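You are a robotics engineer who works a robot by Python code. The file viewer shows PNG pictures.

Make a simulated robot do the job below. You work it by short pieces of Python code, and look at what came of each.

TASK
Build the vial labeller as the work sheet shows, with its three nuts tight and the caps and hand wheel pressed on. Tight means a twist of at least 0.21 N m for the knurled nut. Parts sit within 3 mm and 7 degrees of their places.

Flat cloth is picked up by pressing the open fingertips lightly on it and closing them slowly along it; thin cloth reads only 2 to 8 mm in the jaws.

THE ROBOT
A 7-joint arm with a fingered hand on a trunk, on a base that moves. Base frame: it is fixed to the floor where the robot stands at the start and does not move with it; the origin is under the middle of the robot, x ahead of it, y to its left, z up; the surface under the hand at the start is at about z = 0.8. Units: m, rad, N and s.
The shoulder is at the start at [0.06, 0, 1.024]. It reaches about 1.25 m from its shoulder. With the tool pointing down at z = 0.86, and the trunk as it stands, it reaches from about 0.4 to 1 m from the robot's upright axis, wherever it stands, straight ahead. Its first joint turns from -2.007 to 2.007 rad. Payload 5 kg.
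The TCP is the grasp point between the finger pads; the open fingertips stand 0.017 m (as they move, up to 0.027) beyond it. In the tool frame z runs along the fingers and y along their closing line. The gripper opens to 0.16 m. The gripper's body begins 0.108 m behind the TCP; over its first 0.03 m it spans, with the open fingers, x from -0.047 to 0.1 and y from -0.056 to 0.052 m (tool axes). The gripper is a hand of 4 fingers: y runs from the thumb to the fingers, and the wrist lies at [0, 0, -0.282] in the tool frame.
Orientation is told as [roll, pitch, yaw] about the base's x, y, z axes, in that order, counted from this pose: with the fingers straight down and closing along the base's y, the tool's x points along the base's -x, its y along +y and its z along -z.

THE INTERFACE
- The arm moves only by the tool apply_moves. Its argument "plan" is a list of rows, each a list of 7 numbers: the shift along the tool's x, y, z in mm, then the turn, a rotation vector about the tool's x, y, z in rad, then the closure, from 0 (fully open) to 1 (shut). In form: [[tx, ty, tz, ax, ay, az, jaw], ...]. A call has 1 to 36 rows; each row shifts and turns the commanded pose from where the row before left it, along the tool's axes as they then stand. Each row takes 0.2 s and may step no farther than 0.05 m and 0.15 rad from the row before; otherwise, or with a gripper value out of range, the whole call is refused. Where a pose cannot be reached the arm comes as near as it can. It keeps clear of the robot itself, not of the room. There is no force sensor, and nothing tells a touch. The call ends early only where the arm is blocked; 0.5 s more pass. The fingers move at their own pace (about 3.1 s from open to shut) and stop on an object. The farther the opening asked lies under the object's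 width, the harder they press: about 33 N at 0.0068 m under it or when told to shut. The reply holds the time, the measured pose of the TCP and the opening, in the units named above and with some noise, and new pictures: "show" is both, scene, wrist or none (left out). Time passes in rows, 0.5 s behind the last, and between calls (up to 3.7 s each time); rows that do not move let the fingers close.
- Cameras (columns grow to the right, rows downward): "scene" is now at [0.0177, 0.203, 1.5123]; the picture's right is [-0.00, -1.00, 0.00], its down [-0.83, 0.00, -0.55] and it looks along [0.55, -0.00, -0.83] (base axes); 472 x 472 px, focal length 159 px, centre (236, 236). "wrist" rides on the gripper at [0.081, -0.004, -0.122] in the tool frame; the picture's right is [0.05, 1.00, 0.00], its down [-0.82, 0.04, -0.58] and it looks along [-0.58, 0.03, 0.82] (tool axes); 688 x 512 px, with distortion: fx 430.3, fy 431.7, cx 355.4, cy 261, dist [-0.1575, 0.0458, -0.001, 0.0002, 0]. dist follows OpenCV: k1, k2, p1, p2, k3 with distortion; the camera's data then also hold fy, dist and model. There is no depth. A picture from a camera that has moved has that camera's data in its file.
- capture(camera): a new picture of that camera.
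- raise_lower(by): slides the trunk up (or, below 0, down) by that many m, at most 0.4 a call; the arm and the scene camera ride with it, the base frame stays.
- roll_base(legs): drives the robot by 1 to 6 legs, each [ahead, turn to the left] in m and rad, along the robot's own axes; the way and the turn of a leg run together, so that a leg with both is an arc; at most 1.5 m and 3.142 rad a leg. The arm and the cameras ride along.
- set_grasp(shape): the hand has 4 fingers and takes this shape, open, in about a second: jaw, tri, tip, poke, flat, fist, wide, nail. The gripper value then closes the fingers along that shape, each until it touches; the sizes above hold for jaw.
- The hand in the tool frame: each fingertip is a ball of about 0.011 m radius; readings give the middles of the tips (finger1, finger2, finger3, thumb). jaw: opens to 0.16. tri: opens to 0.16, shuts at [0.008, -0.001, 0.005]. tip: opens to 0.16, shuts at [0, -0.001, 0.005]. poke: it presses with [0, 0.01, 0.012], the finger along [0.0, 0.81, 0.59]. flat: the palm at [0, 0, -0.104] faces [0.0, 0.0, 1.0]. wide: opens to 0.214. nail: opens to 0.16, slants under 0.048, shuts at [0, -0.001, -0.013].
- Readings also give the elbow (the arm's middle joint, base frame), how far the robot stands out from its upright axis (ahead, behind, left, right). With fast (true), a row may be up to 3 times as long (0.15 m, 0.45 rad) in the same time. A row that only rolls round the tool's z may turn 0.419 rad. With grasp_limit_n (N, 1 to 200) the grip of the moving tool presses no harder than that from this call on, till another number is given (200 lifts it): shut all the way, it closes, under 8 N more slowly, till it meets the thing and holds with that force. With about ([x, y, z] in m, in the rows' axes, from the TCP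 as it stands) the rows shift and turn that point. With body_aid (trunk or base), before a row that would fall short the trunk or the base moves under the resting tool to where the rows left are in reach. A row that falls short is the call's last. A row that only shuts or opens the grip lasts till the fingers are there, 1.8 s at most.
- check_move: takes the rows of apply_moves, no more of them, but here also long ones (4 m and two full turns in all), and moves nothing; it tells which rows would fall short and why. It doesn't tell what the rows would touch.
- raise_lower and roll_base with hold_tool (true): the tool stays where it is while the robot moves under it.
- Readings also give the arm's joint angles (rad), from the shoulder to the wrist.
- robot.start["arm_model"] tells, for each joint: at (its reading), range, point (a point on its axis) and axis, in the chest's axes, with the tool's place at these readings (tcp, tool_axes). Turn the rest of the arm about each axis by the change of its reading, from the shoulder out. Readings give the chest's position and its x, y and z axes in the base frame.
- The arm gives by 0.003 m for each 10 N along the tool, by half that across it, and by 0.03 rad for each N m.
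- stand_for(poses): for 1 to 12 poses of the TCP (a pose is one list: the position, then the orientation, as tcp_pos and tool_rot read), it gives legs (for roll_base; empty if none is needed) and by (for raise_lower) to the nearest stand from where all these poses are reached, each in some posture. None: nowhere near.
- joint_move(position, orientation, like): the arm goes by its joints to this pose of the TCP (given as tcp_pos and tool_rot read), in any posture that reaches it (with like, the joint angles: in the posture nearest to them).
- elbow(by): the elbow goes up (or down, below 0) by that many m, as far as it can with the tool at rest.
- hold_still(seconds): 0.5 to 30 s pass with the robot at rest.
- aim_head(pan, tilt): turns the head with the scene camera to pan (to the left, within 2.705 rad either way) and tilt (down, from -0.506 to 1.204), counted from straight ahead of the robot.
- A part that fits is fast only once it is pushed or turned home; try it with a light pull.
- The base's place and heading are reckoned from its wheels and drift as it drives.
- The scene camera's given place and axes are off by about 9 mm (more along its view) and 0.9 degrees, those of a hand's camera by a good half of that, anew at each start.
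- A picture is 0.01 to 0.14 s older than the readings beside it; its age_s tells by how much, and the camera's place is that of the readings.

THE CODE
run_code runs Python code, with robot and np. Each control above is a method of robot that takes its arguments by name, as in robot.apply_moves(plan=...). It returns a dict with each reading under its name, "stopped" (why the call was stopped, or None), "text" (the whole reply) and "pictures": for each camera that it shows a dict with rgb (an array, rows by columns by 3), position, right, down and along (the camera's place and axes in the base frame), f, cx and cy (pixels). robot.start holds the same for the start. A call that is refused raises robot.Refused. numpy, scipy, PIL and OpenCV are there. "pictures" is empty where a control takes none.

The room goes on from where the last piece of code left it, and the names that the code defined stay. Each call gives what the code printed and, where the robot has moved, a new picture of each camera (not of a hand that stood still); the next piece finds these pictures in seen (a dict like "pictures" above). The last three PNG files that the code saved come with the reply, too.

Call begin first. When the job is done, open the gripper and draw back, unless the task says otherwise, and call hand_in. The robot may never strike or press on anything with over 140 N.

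Request:
begin()

```text
The code runs in /workdir/runs/start0.
time_s: 0.0
tcp_pos: [0.6391, -0.0016, 1.12]
tool_rot: [0.0, -0.002, 0.0]
finger_gap: 0.1599
shape: jaw
fingertips: [[0.0308, 0.0899, 0.0073], [0.0007, 0.0895, 0.0067], [-0.0297, 0.09, 0.0069], [-0.0006, -0.0924, 0.0043]]
joint angles: [0.398, 0.188, 0.457, 1.724, -0.087, 1.25, -1.491]
elbow: [0.1879, -0.0303, 1.5069]
trunk travel left (down, up): [-0.379, 0.611]
robot x, y, heading: [-0.0002, 0.0, -0.004]
stands out: [0.689, 0.31, 0.35, 0.35]
chest position: [-0.0002, 0.0007, 1.0243]
chest axes: [[1.0, 0.0, -0.0001], [0.0, 1.0, -0.0001], [0.0001, 0.0001, 1.0]]
head pan, tilt: [-0.003, 0.986]
at 0 s; pictures: scene, wrist
```

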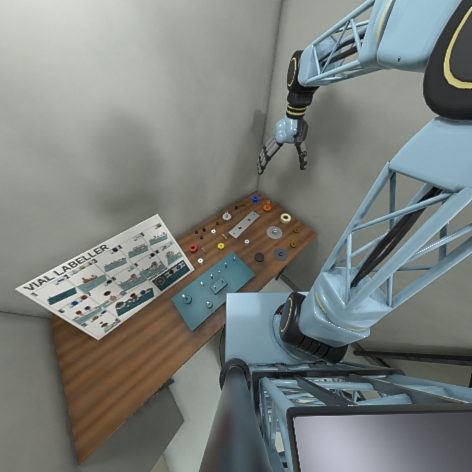

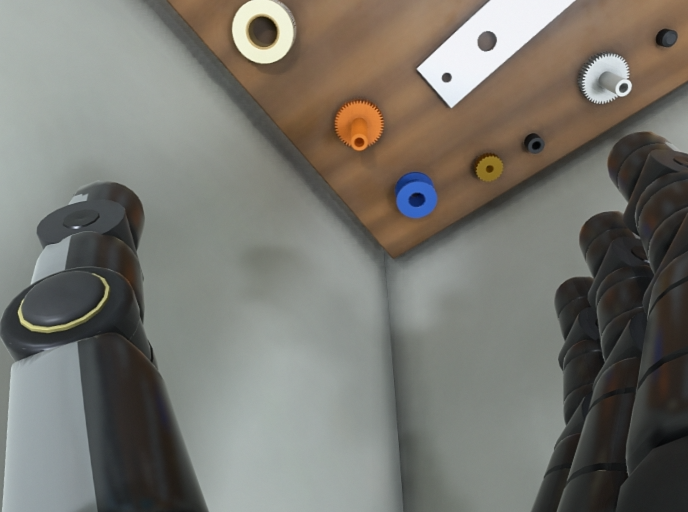

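```python
s=robot.start
for k,v in s.items():
    if k=='pictures':
        for c,p in v.items():
            print(c,{a:(b if a!='rgb' else b.shape) for a,b in p.items()})
    else: print(k,v)
print([a for a in dir(robot) if not a.startswith('_')])
import os; print(os.getcwd(), os.listdir('.'))
from PIL import Image
im=Image.fromarray(s['pictures']['scene']['rgb']).crop((0,170,340,400)).resize((1360,920),Image.LANCZOS); im.save('a.png')
```

```text
stopped None
text time_s: 0.0
tcp_pos: [0.6391, -0.0016, 1.12]
tool_rot: [0.0, -0.002, 0.0]
finger_gap: 0.1599
shape: jaw
fingertips: [[0.0308, 0.0899, 0.0073], [0.0007, 0.0895, 0.0067], [-0.0297, 0.09, 0.0069], [-0.0006, -0.0924, 0.0043]]
joint angles: [0.398, 0.188, 0.457, 1.724, -0.087, 1.25, -1.491]
elbow: [0.1879, -0.0303, 1.5069]
trunk travel left (down, up): [-0.379, 0.611]
robot x, y, heading: [-0.0002, 0.0, -0.004]
stands out: [0.689, 0.31, 0.35, 0.35]
chest position: [-0.0002, 0.0007, 1.0243]
chest axes: [[1.0, 0.0, -0.0001], [0.0, 1.0, -0.0001], [0.0001, 0.0001, 1.0]]
head pan, tilt: [-0.003, 0.986]
time_s 0.0
tcp_pos [0.6391, -0.0016, 1.12]
tool_rot [0.0, -0.002, 0.0]
finger_gap 0.1599
shape jaw
fingertips [[0.0308, 0.0899, 0.0073], [0.0007, 0.0895, 0.0067], [-0.0297, 0.09, 0.0069], [-0.0006, -0.0924, 0.0043]]
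joint angles [0.398, 0.188, 0.457, 1.724, -0.087, 1.25, -1.491]
elbow [0.1879, -0.0303, 1.5069]
trunk travel left (down, up) [-0.379, 0.611]
robot x, y, heading [-0.0002, 0.0, -0.004]
stands out [0.689, 0.31, 0.35, 0.35]
chest position [-0.0002, 0.0007, 1.0243]
chest axes [[1.0, 0.0, -0.0001], [0.0, 1.0, -0.0001], [0.0001, 0.0001, 1.0]]
head pan, tilt [-0.003, 0.986]
scene {'position': array([0.0177, 0.203 , 1.5123]), 'right': array([-3.1e-03, -1.0e+00,  1.0e-04]), 'down': array([-0.834 ,  0.0026, -0.5518]), 'along': array([ 0.5518, -0.0018, -0.834 ]), 'f': 158.9, 'cx': 236.0, 'cy': 236.0, 'age_s': 0.034, 'rgb': (472, 472, 3)}
wrist {'position': array([ 0.5565, -0.0063,  1.2429]), 'right': array([-5.180e-02,  9.987e-01, -9.000e-04]), 'down': array([0.816 , 0.0429, 0.5766]), 'along': array([ 0.5758,  0.0291, -0.8171]), 'f': 430.3, 'cx': 355.4, 'cy': 261.0, 'fy': 431.7, 'dist': array([-0.1575,  0.0458, -0.001 ,  0.0002,  0.    ]), 'model': 'radial', 'age_s': 0.038, 'rgb': (512, 688, 3)}
arm_model {'at': [0.39741, 0.1885, 0.45658, 1.72386, -0.08692, 1.24931, -1.49138], 'range': [[-1.95477, 1.95477], [-0.31416, 2.70526], [-2.56563, 2.56563], [0.03491, 2.56563], [-2.86234, 2.86234], [-2.00713, 2.00713], [-3.00197, 3.00197]], 'point': [[0.0599, -0.0001, -0.0999], [0.0599, -0.0001, 0.0001], [0.0858, -0.0109, 0.1472], [0.1886, -0.0335, 0.4832], [0.3419, -0.025, 0.4774], [0.6383, -0.0012, 0.3784], [0.6383, -0.0012, 0.3084]], 'axis': [[0.0001, 0.0001, -1.0], [0.387, 0.9221, 0.0001], [0.1727, -0.0726, 0.9823], [-0.052, 0.9952, 0.0827], [0.9458, 0.0757, -0.3159], [-0.0797, 0.9968, 0.0004], [0.0, 0.0004, -1.0]], 'slides': [False, False, False, False, False, False, False], 'tcp': [0.6383, -0.0011, 0.0967], 'tool_axes': [[-1.0, -0.0003, 0.0], [-0.0003, 1.0, 0.0004], [0.0, 0.0004, -1.0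]]}
['Refused', 'start']
/workdir/runs/start0 ['now.json', '.link', '.new', '.mark', '.shown', 'printed.txt', 'pics']
at 0 s; pictures: a.png
```

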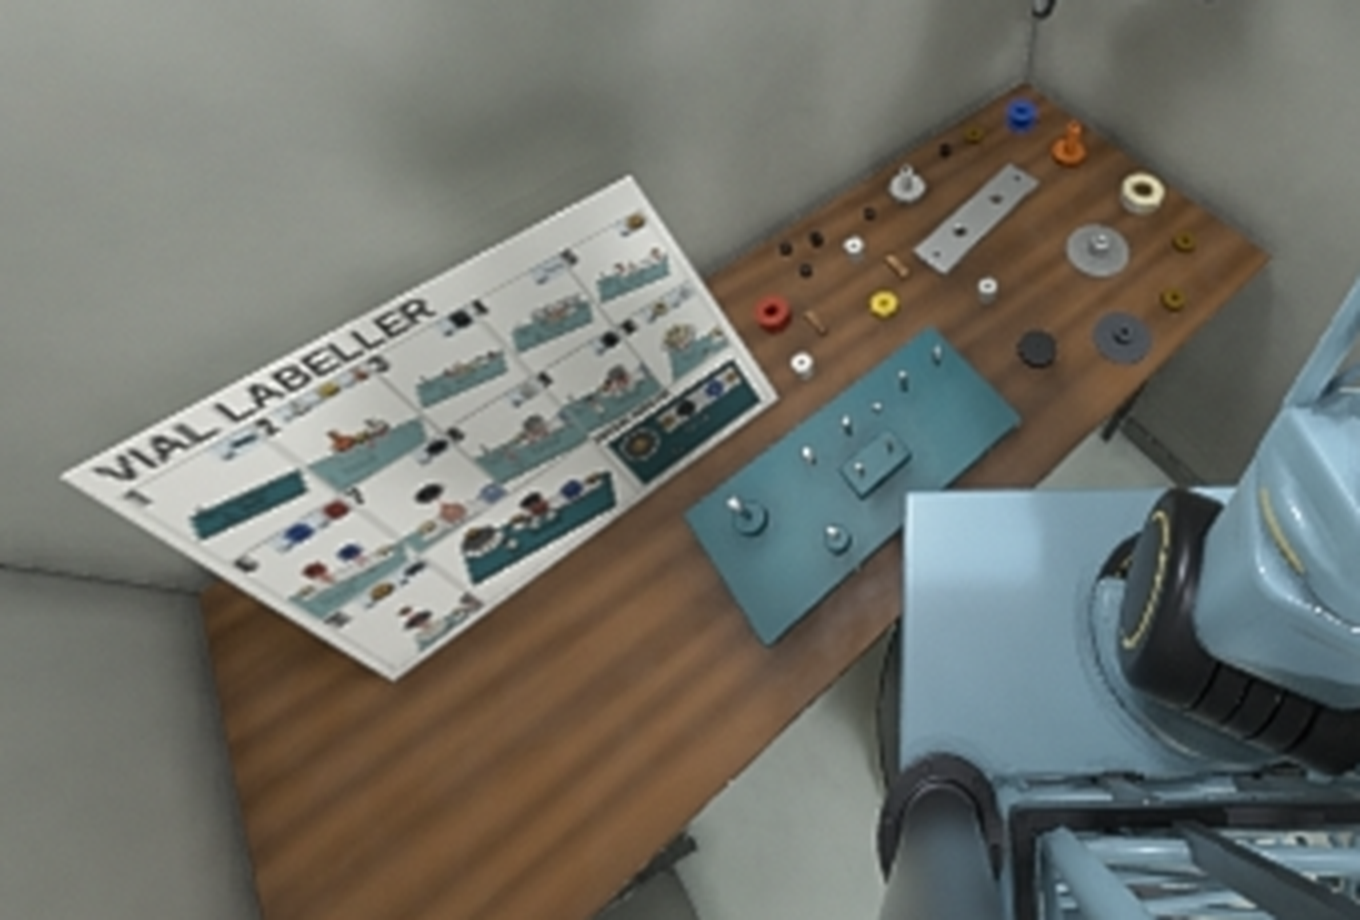

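```python
lib = r'''
import numpy as np, cv2, pickle, os
from PIL import Image, ImageDraw
from scipy.spatial.transform import Rotation as Rot
np.set_printoptions(precision=4, suppress=True, linewidth=150)
R0=np.diag([-1.,1,-1])
def rpy2R(r): return Rot.from_euler('xyz',r).as_matrix()@R0
def R2rpy(R): return Rot.from_matrix(R@R0).as_euler('xyz')
def camK(p):
    return np.array([[p['f'],0,p['cx']],[0,p.get('fy',p['f']),p['cy']],[0,0,1.]]), np.array(p.get('dist',np.zeros(5)),float)
def camR(p):
    M=np.array([p['right'],p['down'],p['along']],float).T
    U,_,Vt=np.linalg.svd(M); return U@Vt
def ray(p,uv):
    K,d=camK(p)
    uv=np.array(uv,float).reshape(-1,1,2)
    n=cv2.undistortPointsIter(uv,K,d,None,None,(3,50,1e-9)).reshape(-1,2)
    v=np.c_[n,np.ones(len(n))]@camR(p).T
    return v/np.linalg.norm(v,axis=1,keepdims=True)
def onz(p,uv,z):
    v=ray(p,uv); o=np.array(p['position'])
    P=o+v*((z-o[2])/v[:,2:3])
    return P[0] if np.ndim(uv)==1 else P
def proj(p,P):
    K,d=camK(p); P_=np.array(P,float).reshape(-1,3)
    c=(P_-np.array(p['position']))@camR(p)
    uv=cv2.projectPoints(c,np.zeros(3),np.zeros(3),K,d)[0].reshape(-1,2)
    return uv[0] if np.ndim(P)==1 else uv
def triang(obs):
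    A=np.zeros((3,3));b=np.zeros(3)
    for p,uv in obs:
        v=ray(p,uv)[0];M=np.eye(3)-np.outer(v,v);A+=M;b+=M@np.array(p['position'])
    X=np.linalg.solve(A,b)
    return X,[np.round(proj(p,X)-np.array(uv),1).tolist() for p,uv in obs]
def crop(p,box,k,name):
    a=p['rgb'] if isinstance(p,dict) else p
    im=Image.fromarray(a).crop(box); im=im.resize((int(im.width*k),int(im.height*k)),Image.BICUBIC); im.save(name); return im
'''
open('lib.py','w').write(lib); exec(lib)
sc=s['pictures']['scene']
for n,uv in dict(tc1=(257,191),tc2=(318,234),tc3=(50,318),sh_bl=(98,340),sh_br=(194,270),pl1=(233,252),pl2=(255,275),pl3=(192,331),pl4=(171,299),blue=(255,200),red=(193,248),te=(175,370)).items():
    print(n,onz(sc,uv,0.8))
wr=s['pictures']['wrist']
print(triang([(sc,(257,191)),(wr,(394,259))]))
print(triang([(sc,(285.5,217.5)),(wr,(263,30))]))
for uv in [(15,289),(158,214)]: print(ray(sc,uv), onz(sc,uv,1.1))
```

```text
tc1 [0.8455 0.0614 0.8   ]
tc2 [ 0.5006 -0.2431  0.8   ]
tc3 [0.0973 0.9479 0.8   ]
sh_bl [0.0229 0.7205 0.8   ]
sh_br [0.2976 0.3998 0.8   ]
pl1 [0.3923 0.2169 0.8   ]
pl2 [0.2725 0.1143 0.8   ]
pl3 [0.0508 0.3723 0.8   ]
pl4 [0.1682 0.4792 0.8   ]
blue [0.7615 0.0805 0.8   ]
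red [0.416  0.4218 0.8   ]
te [-0.0647  0.4136  0.8   ]
(array([0.8769, 0.0587, 0.7759]), [[-0.3, -0.3], [-1.7, -1.8]])
(array([ 0.6056, -0.0857,  0.8131]), [[0.7, 0.1], [4.1, 1.2]])
[[ 0.1593  0.7964 -0.5834]] [0.1303 0.7658 1.1   ]
[[ 0.5958  0.4354 -0.6749]] [0.3817 0.469  1.1   ]
at 0 s; pictures: none, as the robot has not moved
```

```python
ims=[]
for pan,tilt in [(0.7,0.9),(1.8,0.9),(2.7,0.9),(-1.2,0.9),(-2.0,0.9),(-2.7,0.9)]:
    r=robot.aim_head(pan=pan,tilt=tilt); ims.append(r['pictures']['scene'])
    print(r['pictures']['scene']['position'])
Image.fromarray(np.vstack([np.hstack([i['rgb'] for i in ims[:3]]),np.hstack([i['rgb'] for i in ims[3:]])])).save('a.png')
r=robot.aim_head(pan=0.7,tilt=1.0); print(r['text'])
```

```text
[0.004  0.257  1.5192]
[-0.0787  0.2845  1.5192]
[-0.1352  0.2389  1.5191]
[-0.0298  0.1254  1.5193]
[-0.0946  0.1274  1.5192]
[-0.1353  0.1677  1.5192]
time_s: 14.7
tcp_pos: [0.6392, -0.0016, 1.12]
tool_rot: [0.0, -0.002, 0.0]
finger_gap: 0.1599
shape: jaw
fingertips: [[0.0308, 0.0899, 0.0073], [0.0007, 0.0895, 0.0067], [-0.0297, 0.09, 0.0069], [-0.0006, -0.0924, 0.0043]]
joint angles: [0.398, 0.188, 0.457, 1.724, -0.087, 1.25, -1.491]
elbow: [0.1879, -0.0303, 1.5069]
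trunk travel left (down, up): [-0.379, 0.611]
robot x, y, heading: [-0.0002, 0.0, -0.004]
stands out: [0.689, 0.31, 0.437, 0.35]
chest position: [-0.0002, 0.0007, 1.0243]
chest axes: [[1.0, 0.0, -0.0001], [0.0, 1.0, -0.0001], [0.0001, 0.0001, 1.0]]
head pan, tilt: [0.7, 1.0]
at 15 s; pictures: scene, wrist, a.png
```

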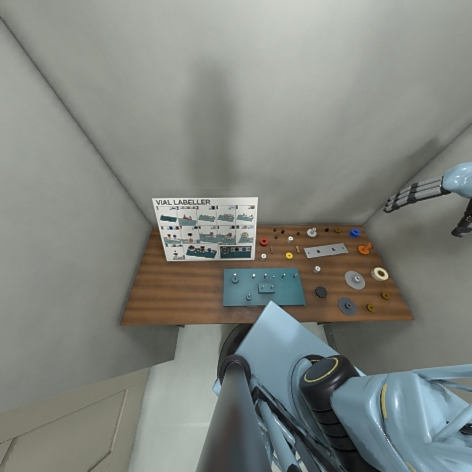

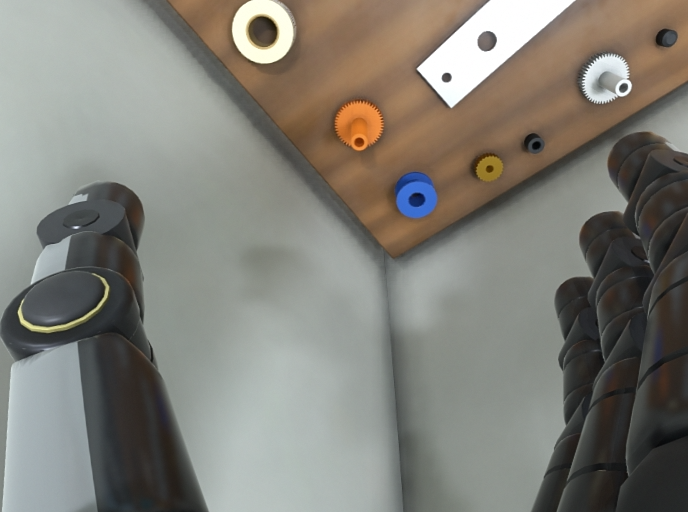

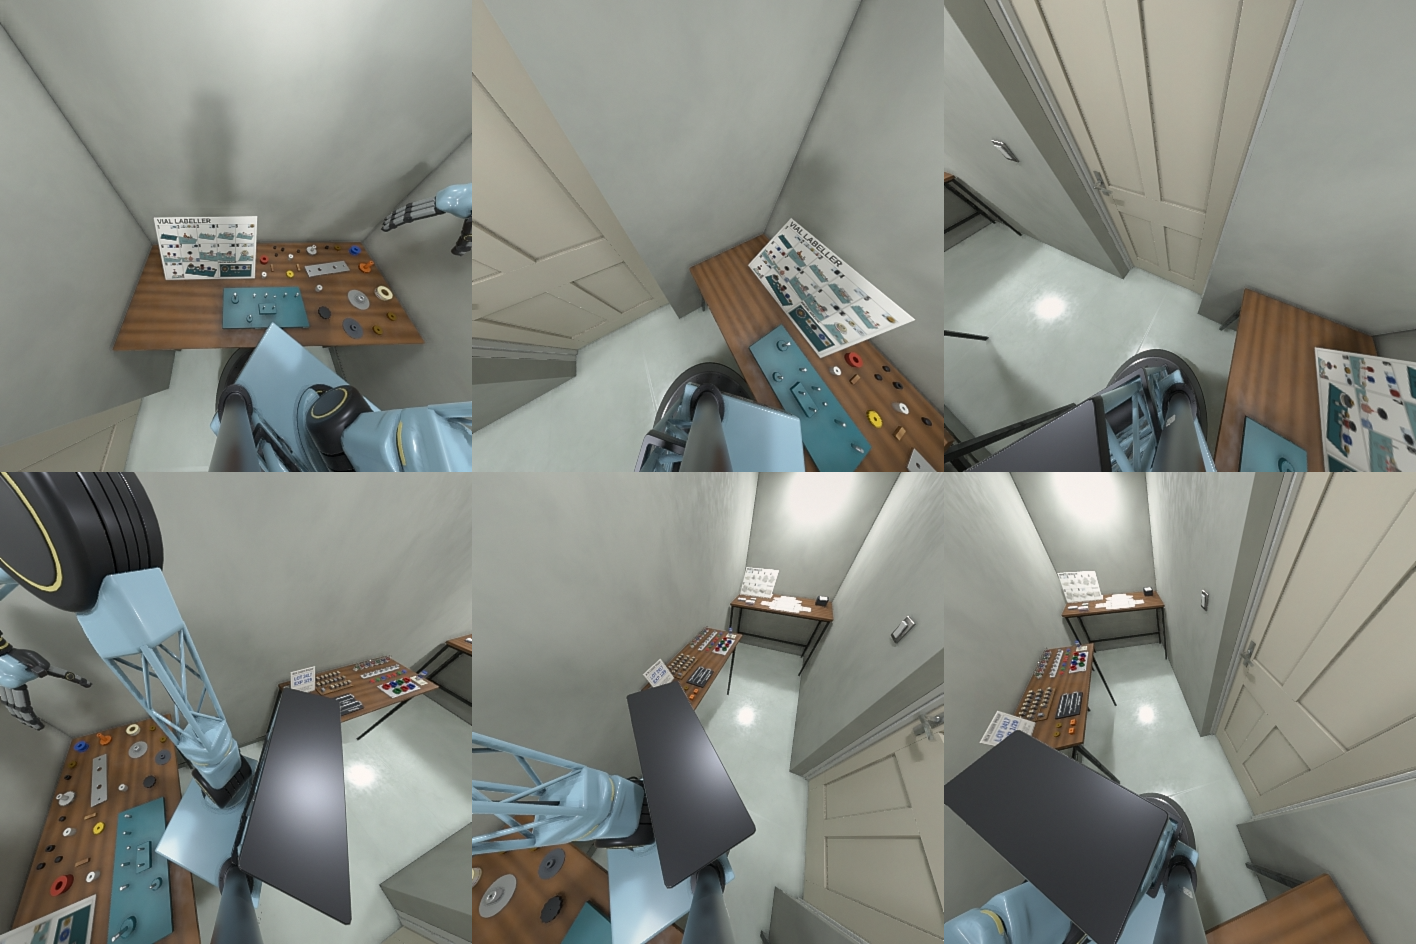

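```python
sc=seen['scene']
a=onz(sc,(121,324),0.78); b=onz(sc,(413,320),0.78)
d=b-a; th=np.arctan2(d[0],-d[1]); print(a,b,th)
def T(P): 
    c,s_=np.cos(th),np.sin(th); return np.array([c*P[0]+s_*P[1],-s_*P[0]+c*P[1],P[2]])
for n,uv in dict(fl=(121,324),fr=(413,320),br=(364,223),bl=(152,226),pl_fl=(223,306),pl_fr=(305,304),pl_br=(298,268),pl_bl=(224,269),shl=(166,261),shr=(254,261)).items():
    print(n,T(onz(sc,uv,0.78)))
print('other table')
for i,uv in [(3,(283,682-472)),(3,(437,688-472)),(3,(345,718-472)),(3,(393,654-472)),(5,(1084-944,741-472)),(5,(1094-944,645-472))]:
    print(T(onz(ims[i],uv,0.78)))
for i,uv in [(3,(358,739-472)),(2,(1131-944,268)),(2,(1200-944,312)),(0,(170,388))]:
    print('floor',T(onz(ims[i],uv,0)))
crop(ims[3],(230,150,472,320),5,'a.png')
crop(sc,(140,190,420,330),5,'b.png')
```

```text
[-0.2641  0.6381  0.78  ] [ 0.5119 -0.2599  0.78  ] 0.7126602793766674
fl [0.2174 0.6554 0.78  ]
fr [ 0.2174 -0.5314  0.78  ]
br [ 0.7139 -0.5535  0.78  ]
bl [0.7072 0.6643 0.78  ]
pl_fl [0.2797 0.2461 0.78  ]
pl_fr [ 0.2835 -0.1054  0.78  ]
pl_br [ 0.4459 -0.1116  0.78  ]
pl_bl [0.4452 0.2466 0.78  ]
shl [0.4903 0.5359 0.78  ]
shr [0.4851 0.0988 0.78  ]
other table
[-0.5168 -0.5425  0.78  ]
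[-1.4437 -0.1486  0.78  ]
[-0.6945 -0.1616  0.78  ]
[-1.5292 -0.5344  0.78  ]
[-0.4815 -0.1562  0.78  ]
[-1.4263 -0.1571  0.78  ]
floor [-1.42   -0.1912  0.    ]
floor [-0.7297  0.7662  0.    ]
floor [0.0762 0.6552 0.    ]
floor [0.0352 0.6517 0.    ]
at 15 s; pictures: a.png, b.png
```

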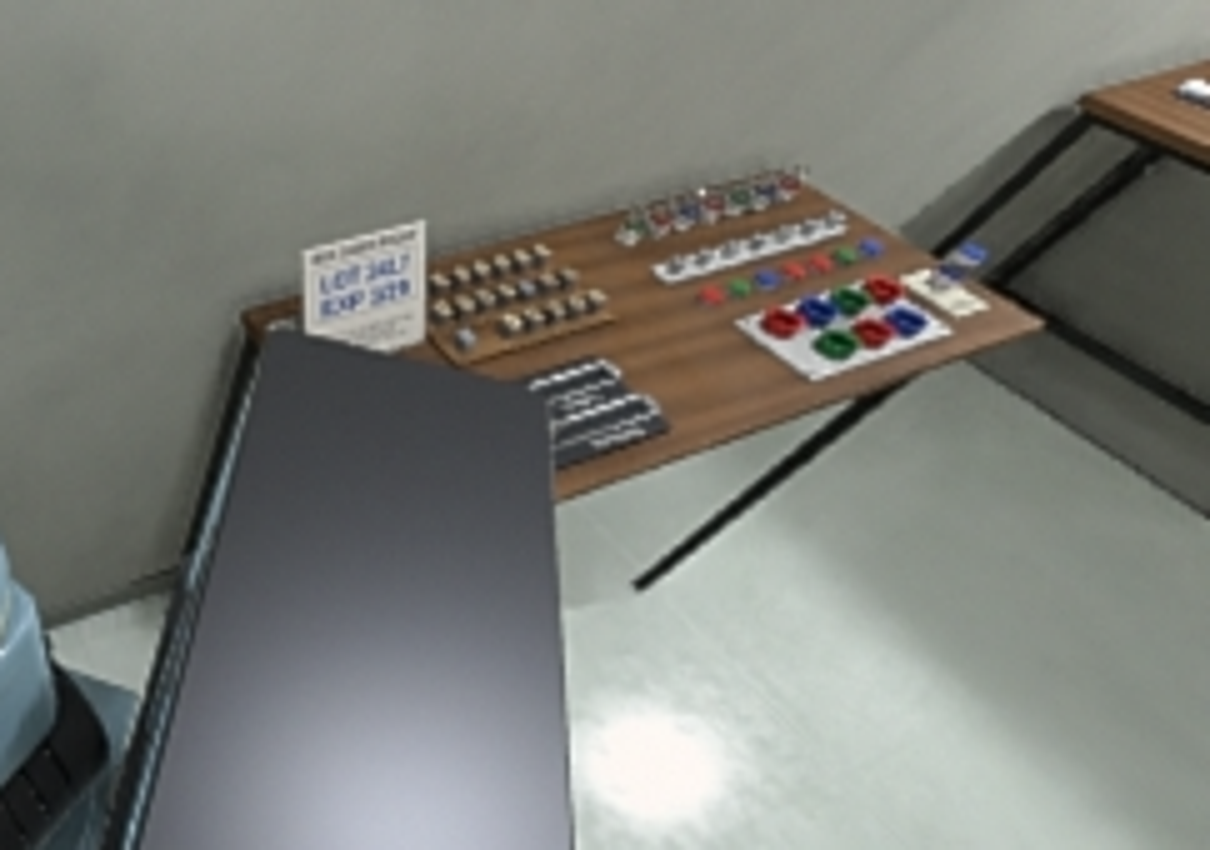

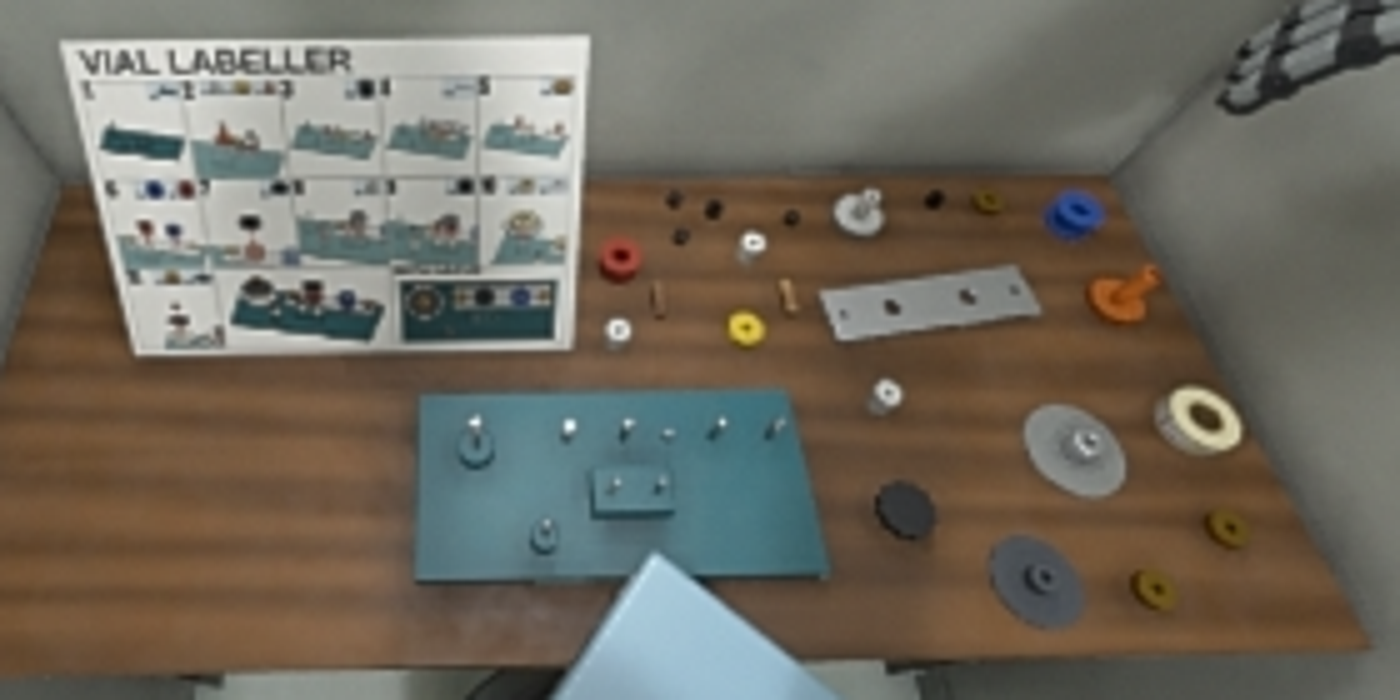

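```python
for n,uv in dict(blue=(1075,215),orange=(1118,300),roll=(1197,422),nut1=(1226,527),nut2=(1153,590),disc2=(1037,580),disc1=(1075,450),wheel=(905,510),red=(620,260),cap=(674,200),spindle=(476,452),post=(773,432),front=(543,538)).items():
    print(n,T(onz(sc,(140+uv[0]/5,190+uv[1]/5),0.79)))
sc0=s['pictures']['scene']
X,e=triang([(sc0,(226.5,293)),(sc,(271.3,300.5)),(ims[1],(801-472,418)),(ims[3],(156,851-472))]);print('shelf corner',X,e,T(X))
am=s['arm_model']
def fk(q):
    R=np.eye(3);t=np.zeros(3);pts=[]
    for i in range(7):
        a=np.array(am['axis'][i]);a=a/np.linalg.norm(a);p=np.array(am['point'][i])
        pts.append(R@p+t)
        Ri=Rot.from_rotvec(a*(q[i]-am['at'][i])).as_matrix()
        t=t+R@(p-Ri@p);R=R@Ri
    return R@np.array(am['tcp'])+t, R@np.array(am['tool_axes']).T, pts
for q4 in [0.035,0.3,0.6,2.0,2.3,2.565]:
    q=list(am['at']);q[3]=q4;p,R,pts=fk(q);print(q4,np.linalg.norm(pts[5]-pts[1]))
print(fk([0]*7))
def W(Pt):
    c,s_=np.cos(th),np.sin(th); return np.array([c*Pt[0]-s_*Pt[1],s_*Pt[0]+c*Pt[1],Pt[2]])
poses=[list(W(p))+[0,0,th] for p in [(0.64,-0.48,0.8),(0.24,-0.35,0.8),(0.31,0.14,0.81),(0.41,0.2,0.85),(0.67,0,0.8),(0.31,0.14,0.95)]]
print(robot.stand_for(poses=poses))
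```

```text
blue [ 0.6389 -0.4635  0.79  ]
orange [ 0.5345 -0.4639  0.79  ]
roll [ 0.4061 -0.4806  0.79  ]
nut1 [ 0.3124 -0.4588  0.79  ]
nut2 [ 0.263  -0.3716  0.79  ]
disc2 [ 0.2719 -0.2777  0.79  ]
disc1 [ 0.3812 -0.3556  0.79  ]
wheel [ 0.33   -0.1839  0.79  ]
red [0.5879 0.0395 0.79  ]
cap [ 0.6641 -0.0285  0.79  ]
spindle [0.386 0.193 0.79 ]
post [ 0.4014 -0.0826  0.79  ]
front [0.3105 0.1359 0.79  ]
shelf corner [0.1501 0.2326 0.9725] [[0.4, -0.0], [-0.0, -0.6], [-1.1, 0.4], [-0.7, 0.6]] [0.2656 0.0779 0.9725]
0.035 0.9614255652744905
0.3 0.9622005677727334
0.6 0.9427650756095585
2.0 0.592255458908355
2.3 0.4722795086725336
2.565 0.3576347684127725
(array([ 0.0598, -0.0001,  1.2419]), array([[-0.0002, -1.    , -0.    ],
       [ 1.    , -0.0002, -0.    ],
       [ 0.    , -0.    ,  1.    ]]), [array([ 0.0599, -0.0001, -0.0999]), array([ 0.0599, -0.0001,  0.0001]), array([ 0.0599, -0.    ,  0.1499]), array([ 0.103 , -0.0001,  0.4993]), array([ 0.0598, -0.0001,  0.6468]), array([ 0.0598, -0.0001,  0.9602]), array([ 0.0598, -0.0001,  1.0302])])
{'stopped': None, 'text': 'legs: []\nby: -0.1', 'legs': [], 'by': -0.1, 'pictures': {}}
at 15 s; pictures: scene, wrist
```

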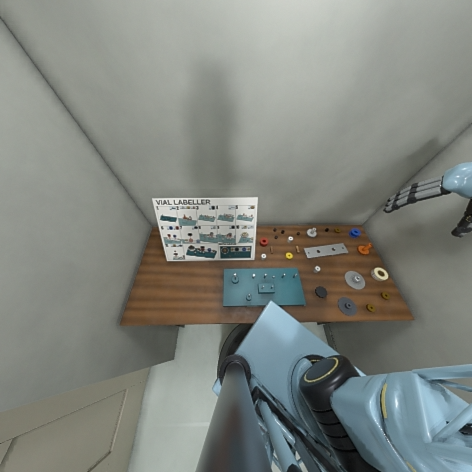

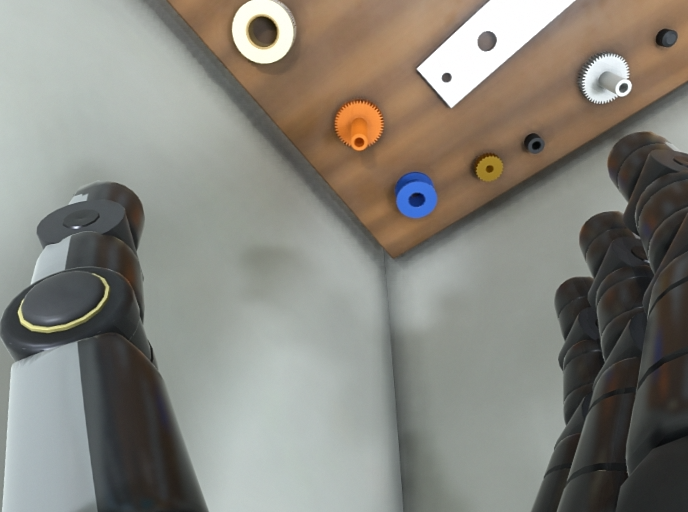

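```python
lib2 = r'''
ST={}
def upd(r):
    if 'tcp_pos' in r:
        ST['p']=np.array(r['tcp_pos']);ST['R']=rpy2R(r['tool_rot']);ST['r']=r
    if r.get('stopped'): print('STOPPED:',r['stopped'])
    return r
def rows_to(p0,Ra,p1,Rb,jaw,step=0.03,astep=0.12):
    dp=np.array(p1)-p0; rv=Rot.from_matrix(Ra.T@Rb).as_rotvec()
    n=int(max(1,np.ceil(np.linalg.norm(dp)/step-1e-9),np.ceil(np.linalg.norm(rv)/astep-1e-9)))
    rows=[];R=Ra.copy();dR=Rot.from_rotvec(rv/n).as_matrix()
    for i in range(n):
        rows.append([float(x) for x in list(R.T@dp/n*1000)+list(rv/n)+[jaw]]);R=R@dR
    return rows
def run(rows,show='none',**kw):
    r=None
    for i in range(0,len(rows),36):
        last=i+36>=len(rows)
        k=dict(kw)
        if last and show!='none': k['show']=show
        r=upd(robot.apply_moves(plan=rows[i:i+36],**k))
        if r.get('stopped'): break
    return r
'''
open('lib2.py','w').write(lib2); exec(lib2)
upd(r)
r=run(rows_to(ST['p'],ST['R'],[0.52,0,1.17],R0,0))
print(r['text'])
r=upd(robot.roll_base(legs=[[0,0.7167]]));print(r['text'])
```

```text
time_s: 16.1
tcp_pos: [0.5194, -0.0004, 1.1694]
tool_rot: [0.001, -0.003, -0.001]
finger_gap: 0.1599
shape: jaw
fingertips: [[0.0301, 0.09, 0.0059], [0.0003, 0.0901, 0.006], [-0.0303, 0.0896, 0.0072], [-0.0006, -0.0924, 0.0043]]
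joint angles: [0.443, -0.093, 0.41, 1.908, 0.038, 1.316, -1.616]
elbow: [0.0629, 0.0177, 1.5239]
joints allow a turn about the tool's z of: [0.349, -1.396]
trunk travel left (down, up): [-0.379, 0.611]
robot x, y, heading: [-0.0002, 0.0, -0.004]
stands out: [0.569, 0.31, 0.437, 0.35]
chest position: [0.0, 0.0006, 1.0242]
chest axes: [[1.0, 0.0, -0.0003], [0.0, 1.0, 0.0], [0.0003, 0.0, 1.0]]
head pan, tilt: [0.7, 1.0]
time_s: 18.5
tcp_pos: [0.3913, 0.3412, 1.1704]
tool_rot: [0.001, 0.0, 0.719]
finger_gap: 0.1599
shape: jaw
fingertips: [[0.0301, 0.09, 0.0059], [0.0003, 0.0901, 0.006], [-0.0303, 0.0896, 0.0072], [-0.0006, -0.0924, 0.0043]]
joint angles: [0.443, -0.089, 0.41, 1.904, 0.037, 1.319, -1.614]
elbow: [0.0366, 0.0542, 1.5264]
trunk travel left (down, up): [-0.379, 0.611]
robot x, y, heading: [0.0009, 0.0007, 0.721]
stands out: [0.57, 0.31, 0.437, 0.35]
chest position: [-0.0002, 0.0007, 1.0243]
chest axes: [[0.7523, 0.6588, -0.0001], [-0.6588, 0.7523, 0.0], [0.0001, 0.0, 1.0]]
head pan, tilt: [0.7, 1.0]
at 19 s; pictures: scene, wrist
```

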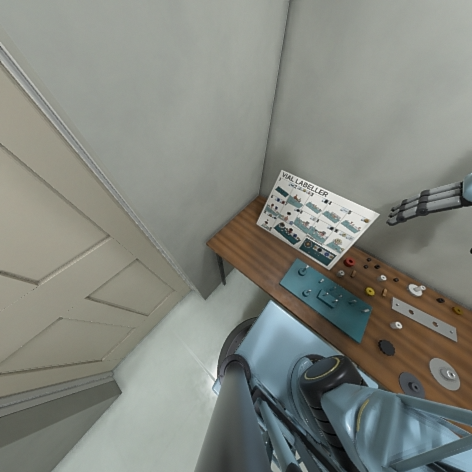

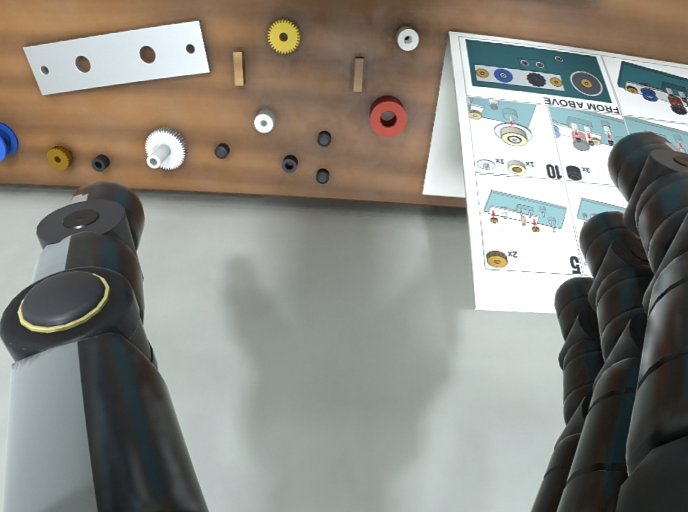

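```python
r=upd(robot.roll_base(legs=[[-0.17,0]]));print(r['text'])
r=upd(robot.aim_head(pan=-2.7,tilt=1.2)); crop(r['pictures']['scene'],(0,0,472,472),2,'a.png')
r=upd(robot.aim_head(pan=0,tilt=0.9))
```

```text
time_s: 20.2
tcp_pos: [0.262, 0.2274, 1.1705]
tool_rot: [-0.001, -0.001, 0.718]
finger_gap: 0.1599
shape: jaw
fingertips: [[0.0301, 0.09, 0.0059], [0.0003, 0.0901, 0.006], [-0.0303, 0.0896, 0.0072], [-0.0006, -0.0924, 0.0043]]
joint angles: [0.443, -0.089, 0.41, 1.906, 0.037, 1.319, -1.614]
elbow: [-0.0938, -0.0593, 1.5256]
trunk travel left (down, up): [-0.379, 0.611]
robot x, y, heading: [-0.1293, -0.1163, 0.717]
stands out: [0.57, 0.31, 0.437, 0.35]
chest position: [-0.1296, -0.114, 1.0257]
chest axes: [[0.7532, 0.6578, 0.0002], [-0.6578, 0.7532, -0.0001], [-0.0002, 0.0, 1.0]]
head pan, tilt: [0.7, 1.0]
at 26 s; pictures: scene, wrist, a.png
```

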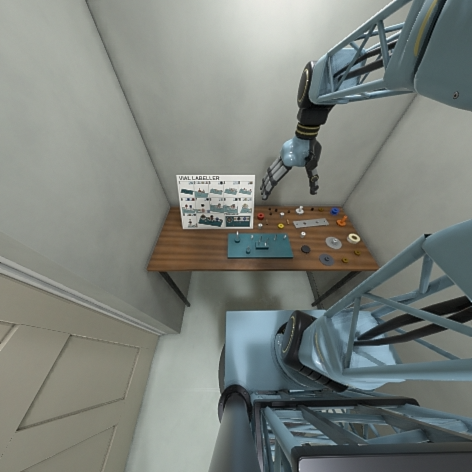

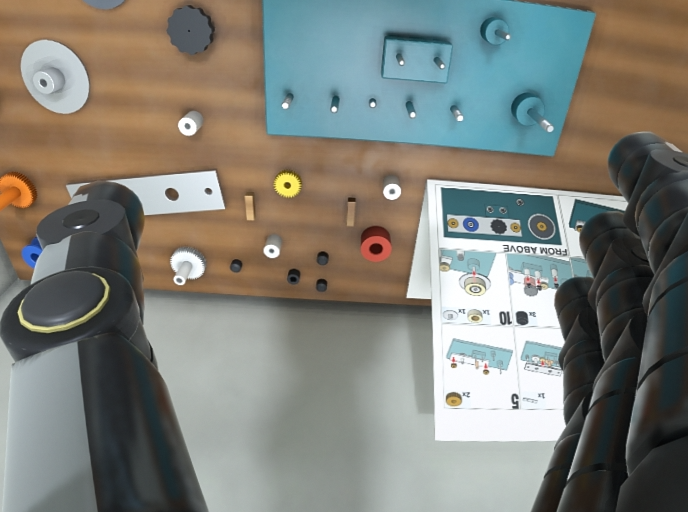

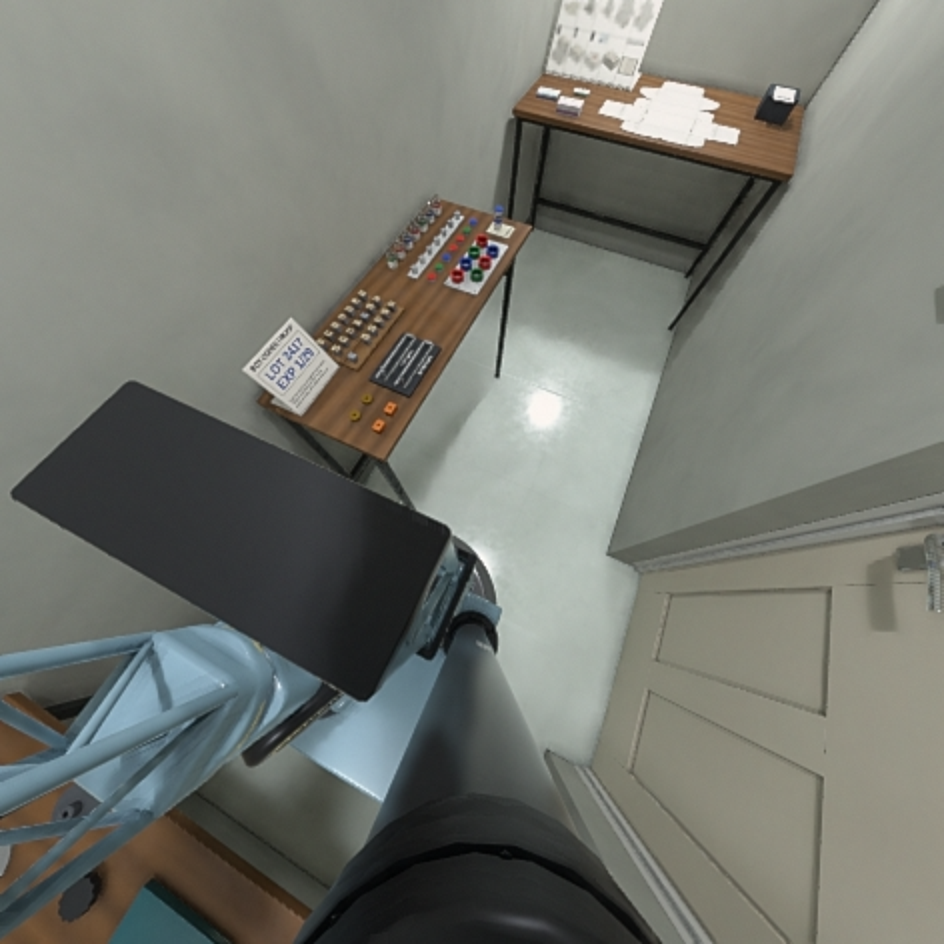

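```python
lib3 = r'''
TH=0.7127
RT=Rot.from_euler('z',-TH).as_matrix()   # base -> table axes
def toT(p):
    q=dict(p)
    for k in ('position','right','down','along'): q[k]=RT@np.array(p[k],float)
    return q
def upd(r):
    if 'tcp_pos' in r:
        ST['p']=RT@np.array(r['tcp_pos']);ST['R']=RT@rpy2R(r['tool_rot']);ST['r']=r
    if r.get('stopped'): print('STOPPED:',r['stopped'])
    return r
def ori(roll=0,pitch=0,yaw=0): return rpy2R([roll,pitch,yaw])
def st():
    r=ST['r'];print('t',r['time_s'],'p',ST['p'],'rpy',R2rpy(ST['R']),'gap',r['finger_gap'],'q',r['joint angles'])
def cap(c='wrist'):
    r=robot.capture(camera=c)
    p=toT(r['pictures'][c]); upd(r); p['tp']=ST['p'].copy(); p['tR']=ST['R'].copy()
    return p
'''
open('lib3.py','w').write(lib3); exec(lib3)
upd(r);st()
sc=cap('scene');wr=cap('wrist')
print(robot.capture(camera='wrist')['text'])
crop(sc,(160,160,280,240),8,'a.png')
for n,a,b in [('tr',(254,175),(436,440)),('br',(254,229),(428,180))]:
    print(n,triang([(sc,a),(wr,b)]))
print(onz(sc,(183,229),0.78))
```

```text
t 26.2 p [0.3464 0.0017 1.1709] rpy [-0.001  -0.001   0.0053] gap 0.1599 q [0.443, -0.089, 0.41, 1.906, 0.037, 1.319, -1.614]
taken
tr (array([0.6651, 0.1041, 1.0403]), [[-0.0, -0.4], [-0.2, -1.9]])
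br (array([0.4823, 0.0973, 0.7956]), [[-0.5, -0.5], [-2.1, -2.3]])
[0.4907 0.5294 0.78  ]
at 26 s; pictures: a.png
```

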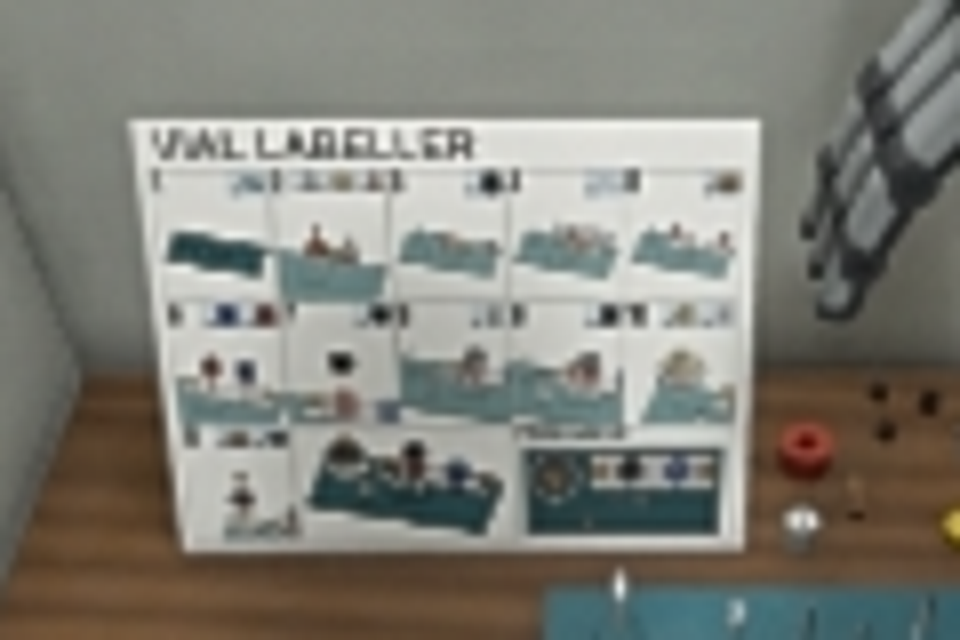

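```python
lib4 = r'''
JAW=[0.0]
def go(p=None,R=None,jaw=None,step=0.03,astep=0.12,**kw):
    if jaw is not None: JAW[0]=jaw
    p=ST['p'] if p is None else np.array(p,float); R=ST['R'] if R is None else R
    return run(rows_to(ST['p'],ST['R'],p,R,JAW[0],step,astep),**kw)
def chk(p,R):
    return robot.check_move(plan=rows_to(ST['p'],ST['R'],p,R,JAW[0],0.1,0.3))['text']
CAMT=np.array([0.081,-0.004,-0.122])
'''
open('lib4.py','w').write(lib4); exec(lib4)
upd(robot.set_grasp(shape='wide'))
Rs=ori(0,-0.33,0)
nrm=np.array([-0.81,0,0.587]);up=np.array([0.587,0,0.81]);C=np.array([0.575,0.315,0.915])
p=C+0.30*nrm-Rs@CAMT;print(p,chk(p,Rs))
go([0.36,0.2,1.12],Rs);go(p,Rs);st()
w=cap();crop(np.ascontiguousarray(w['rgb'][::-1,::-1]),(0,0,688,512),2,'a.png');SH=[w]
```

```text
[0.4482 0.319  1.0019] every row is in reach
fingertips at the last pose, as now bent (base frame): [[0.03, 0.602, 1.002], [0.051, 0.621, 1.012], [0.073, 0.639, 1.022], [0.205, 0.441, 1.016]]
t 31.3 p [0.4493 0.3186 1.0011] rpy [ 0.002  -0.323   0.0033] gap 0.2133 q [0.056, 0.33, 0.773, 1.927, -0.611, 0.801, -0.513]
at 31 s; pictures: scene, wrist, a.png
```

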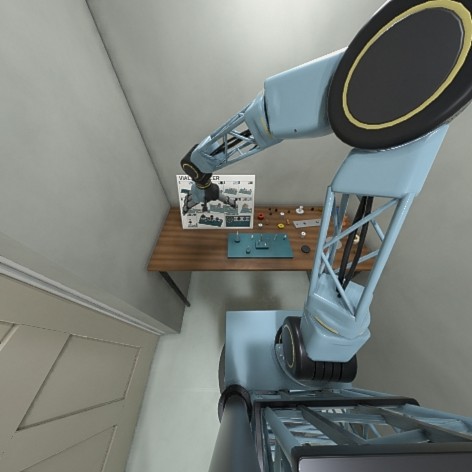

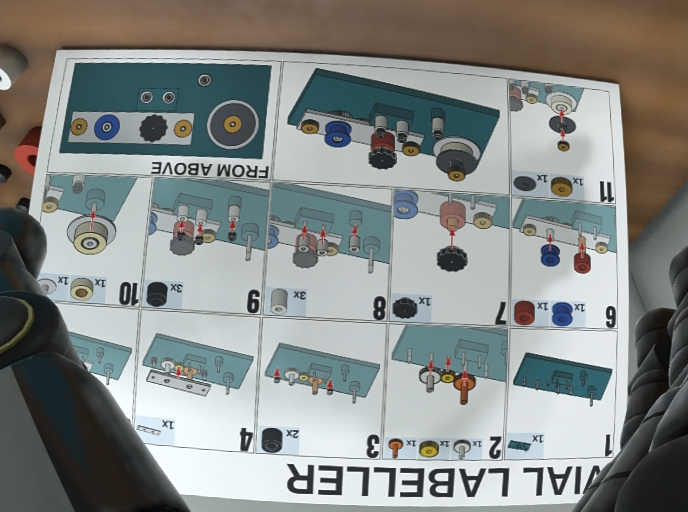

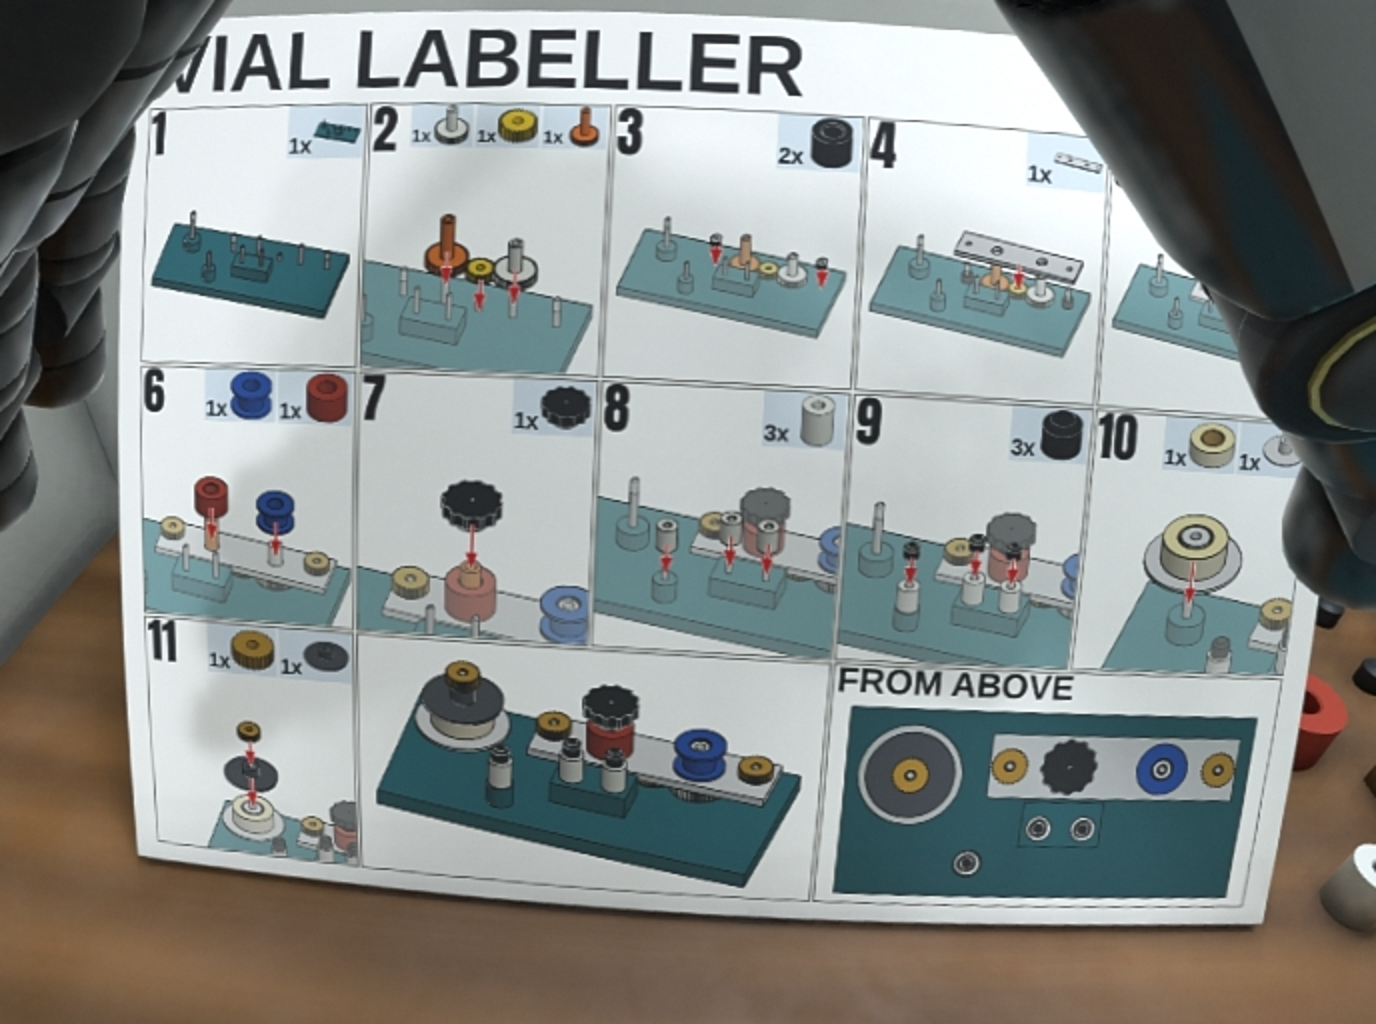

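```python
SH=[]
for dy,du in [(0.11,0.05),(0,0.05),(-0.11,0.05),(-0.11,-0.06),(0,-0.06),(0.11,-0.06)]:
    p=C+np.array([0,dy,0])+du*up+0.215*nrm-Rs@CAMT
    go(p,Rs);SH.append(cap())
st()
for i in range(3): crop(np.ascontiguousarray(SH[i]['rgb'][::-1,::-1]),(60,60,640,512),2.4,f'{"abc"[i]}.png')
```

```text
t 39.0 p [0.4823 0.4275 0.9034] rpy [-0.002  -0.325   0.0003] gap 0.2133 q [-0.241, 0.597, 0.623, 1.763, -0.824, 0.799, -0.257]
at 39 s; pictures: scene, wrist, a.png, b.png, c.png
```

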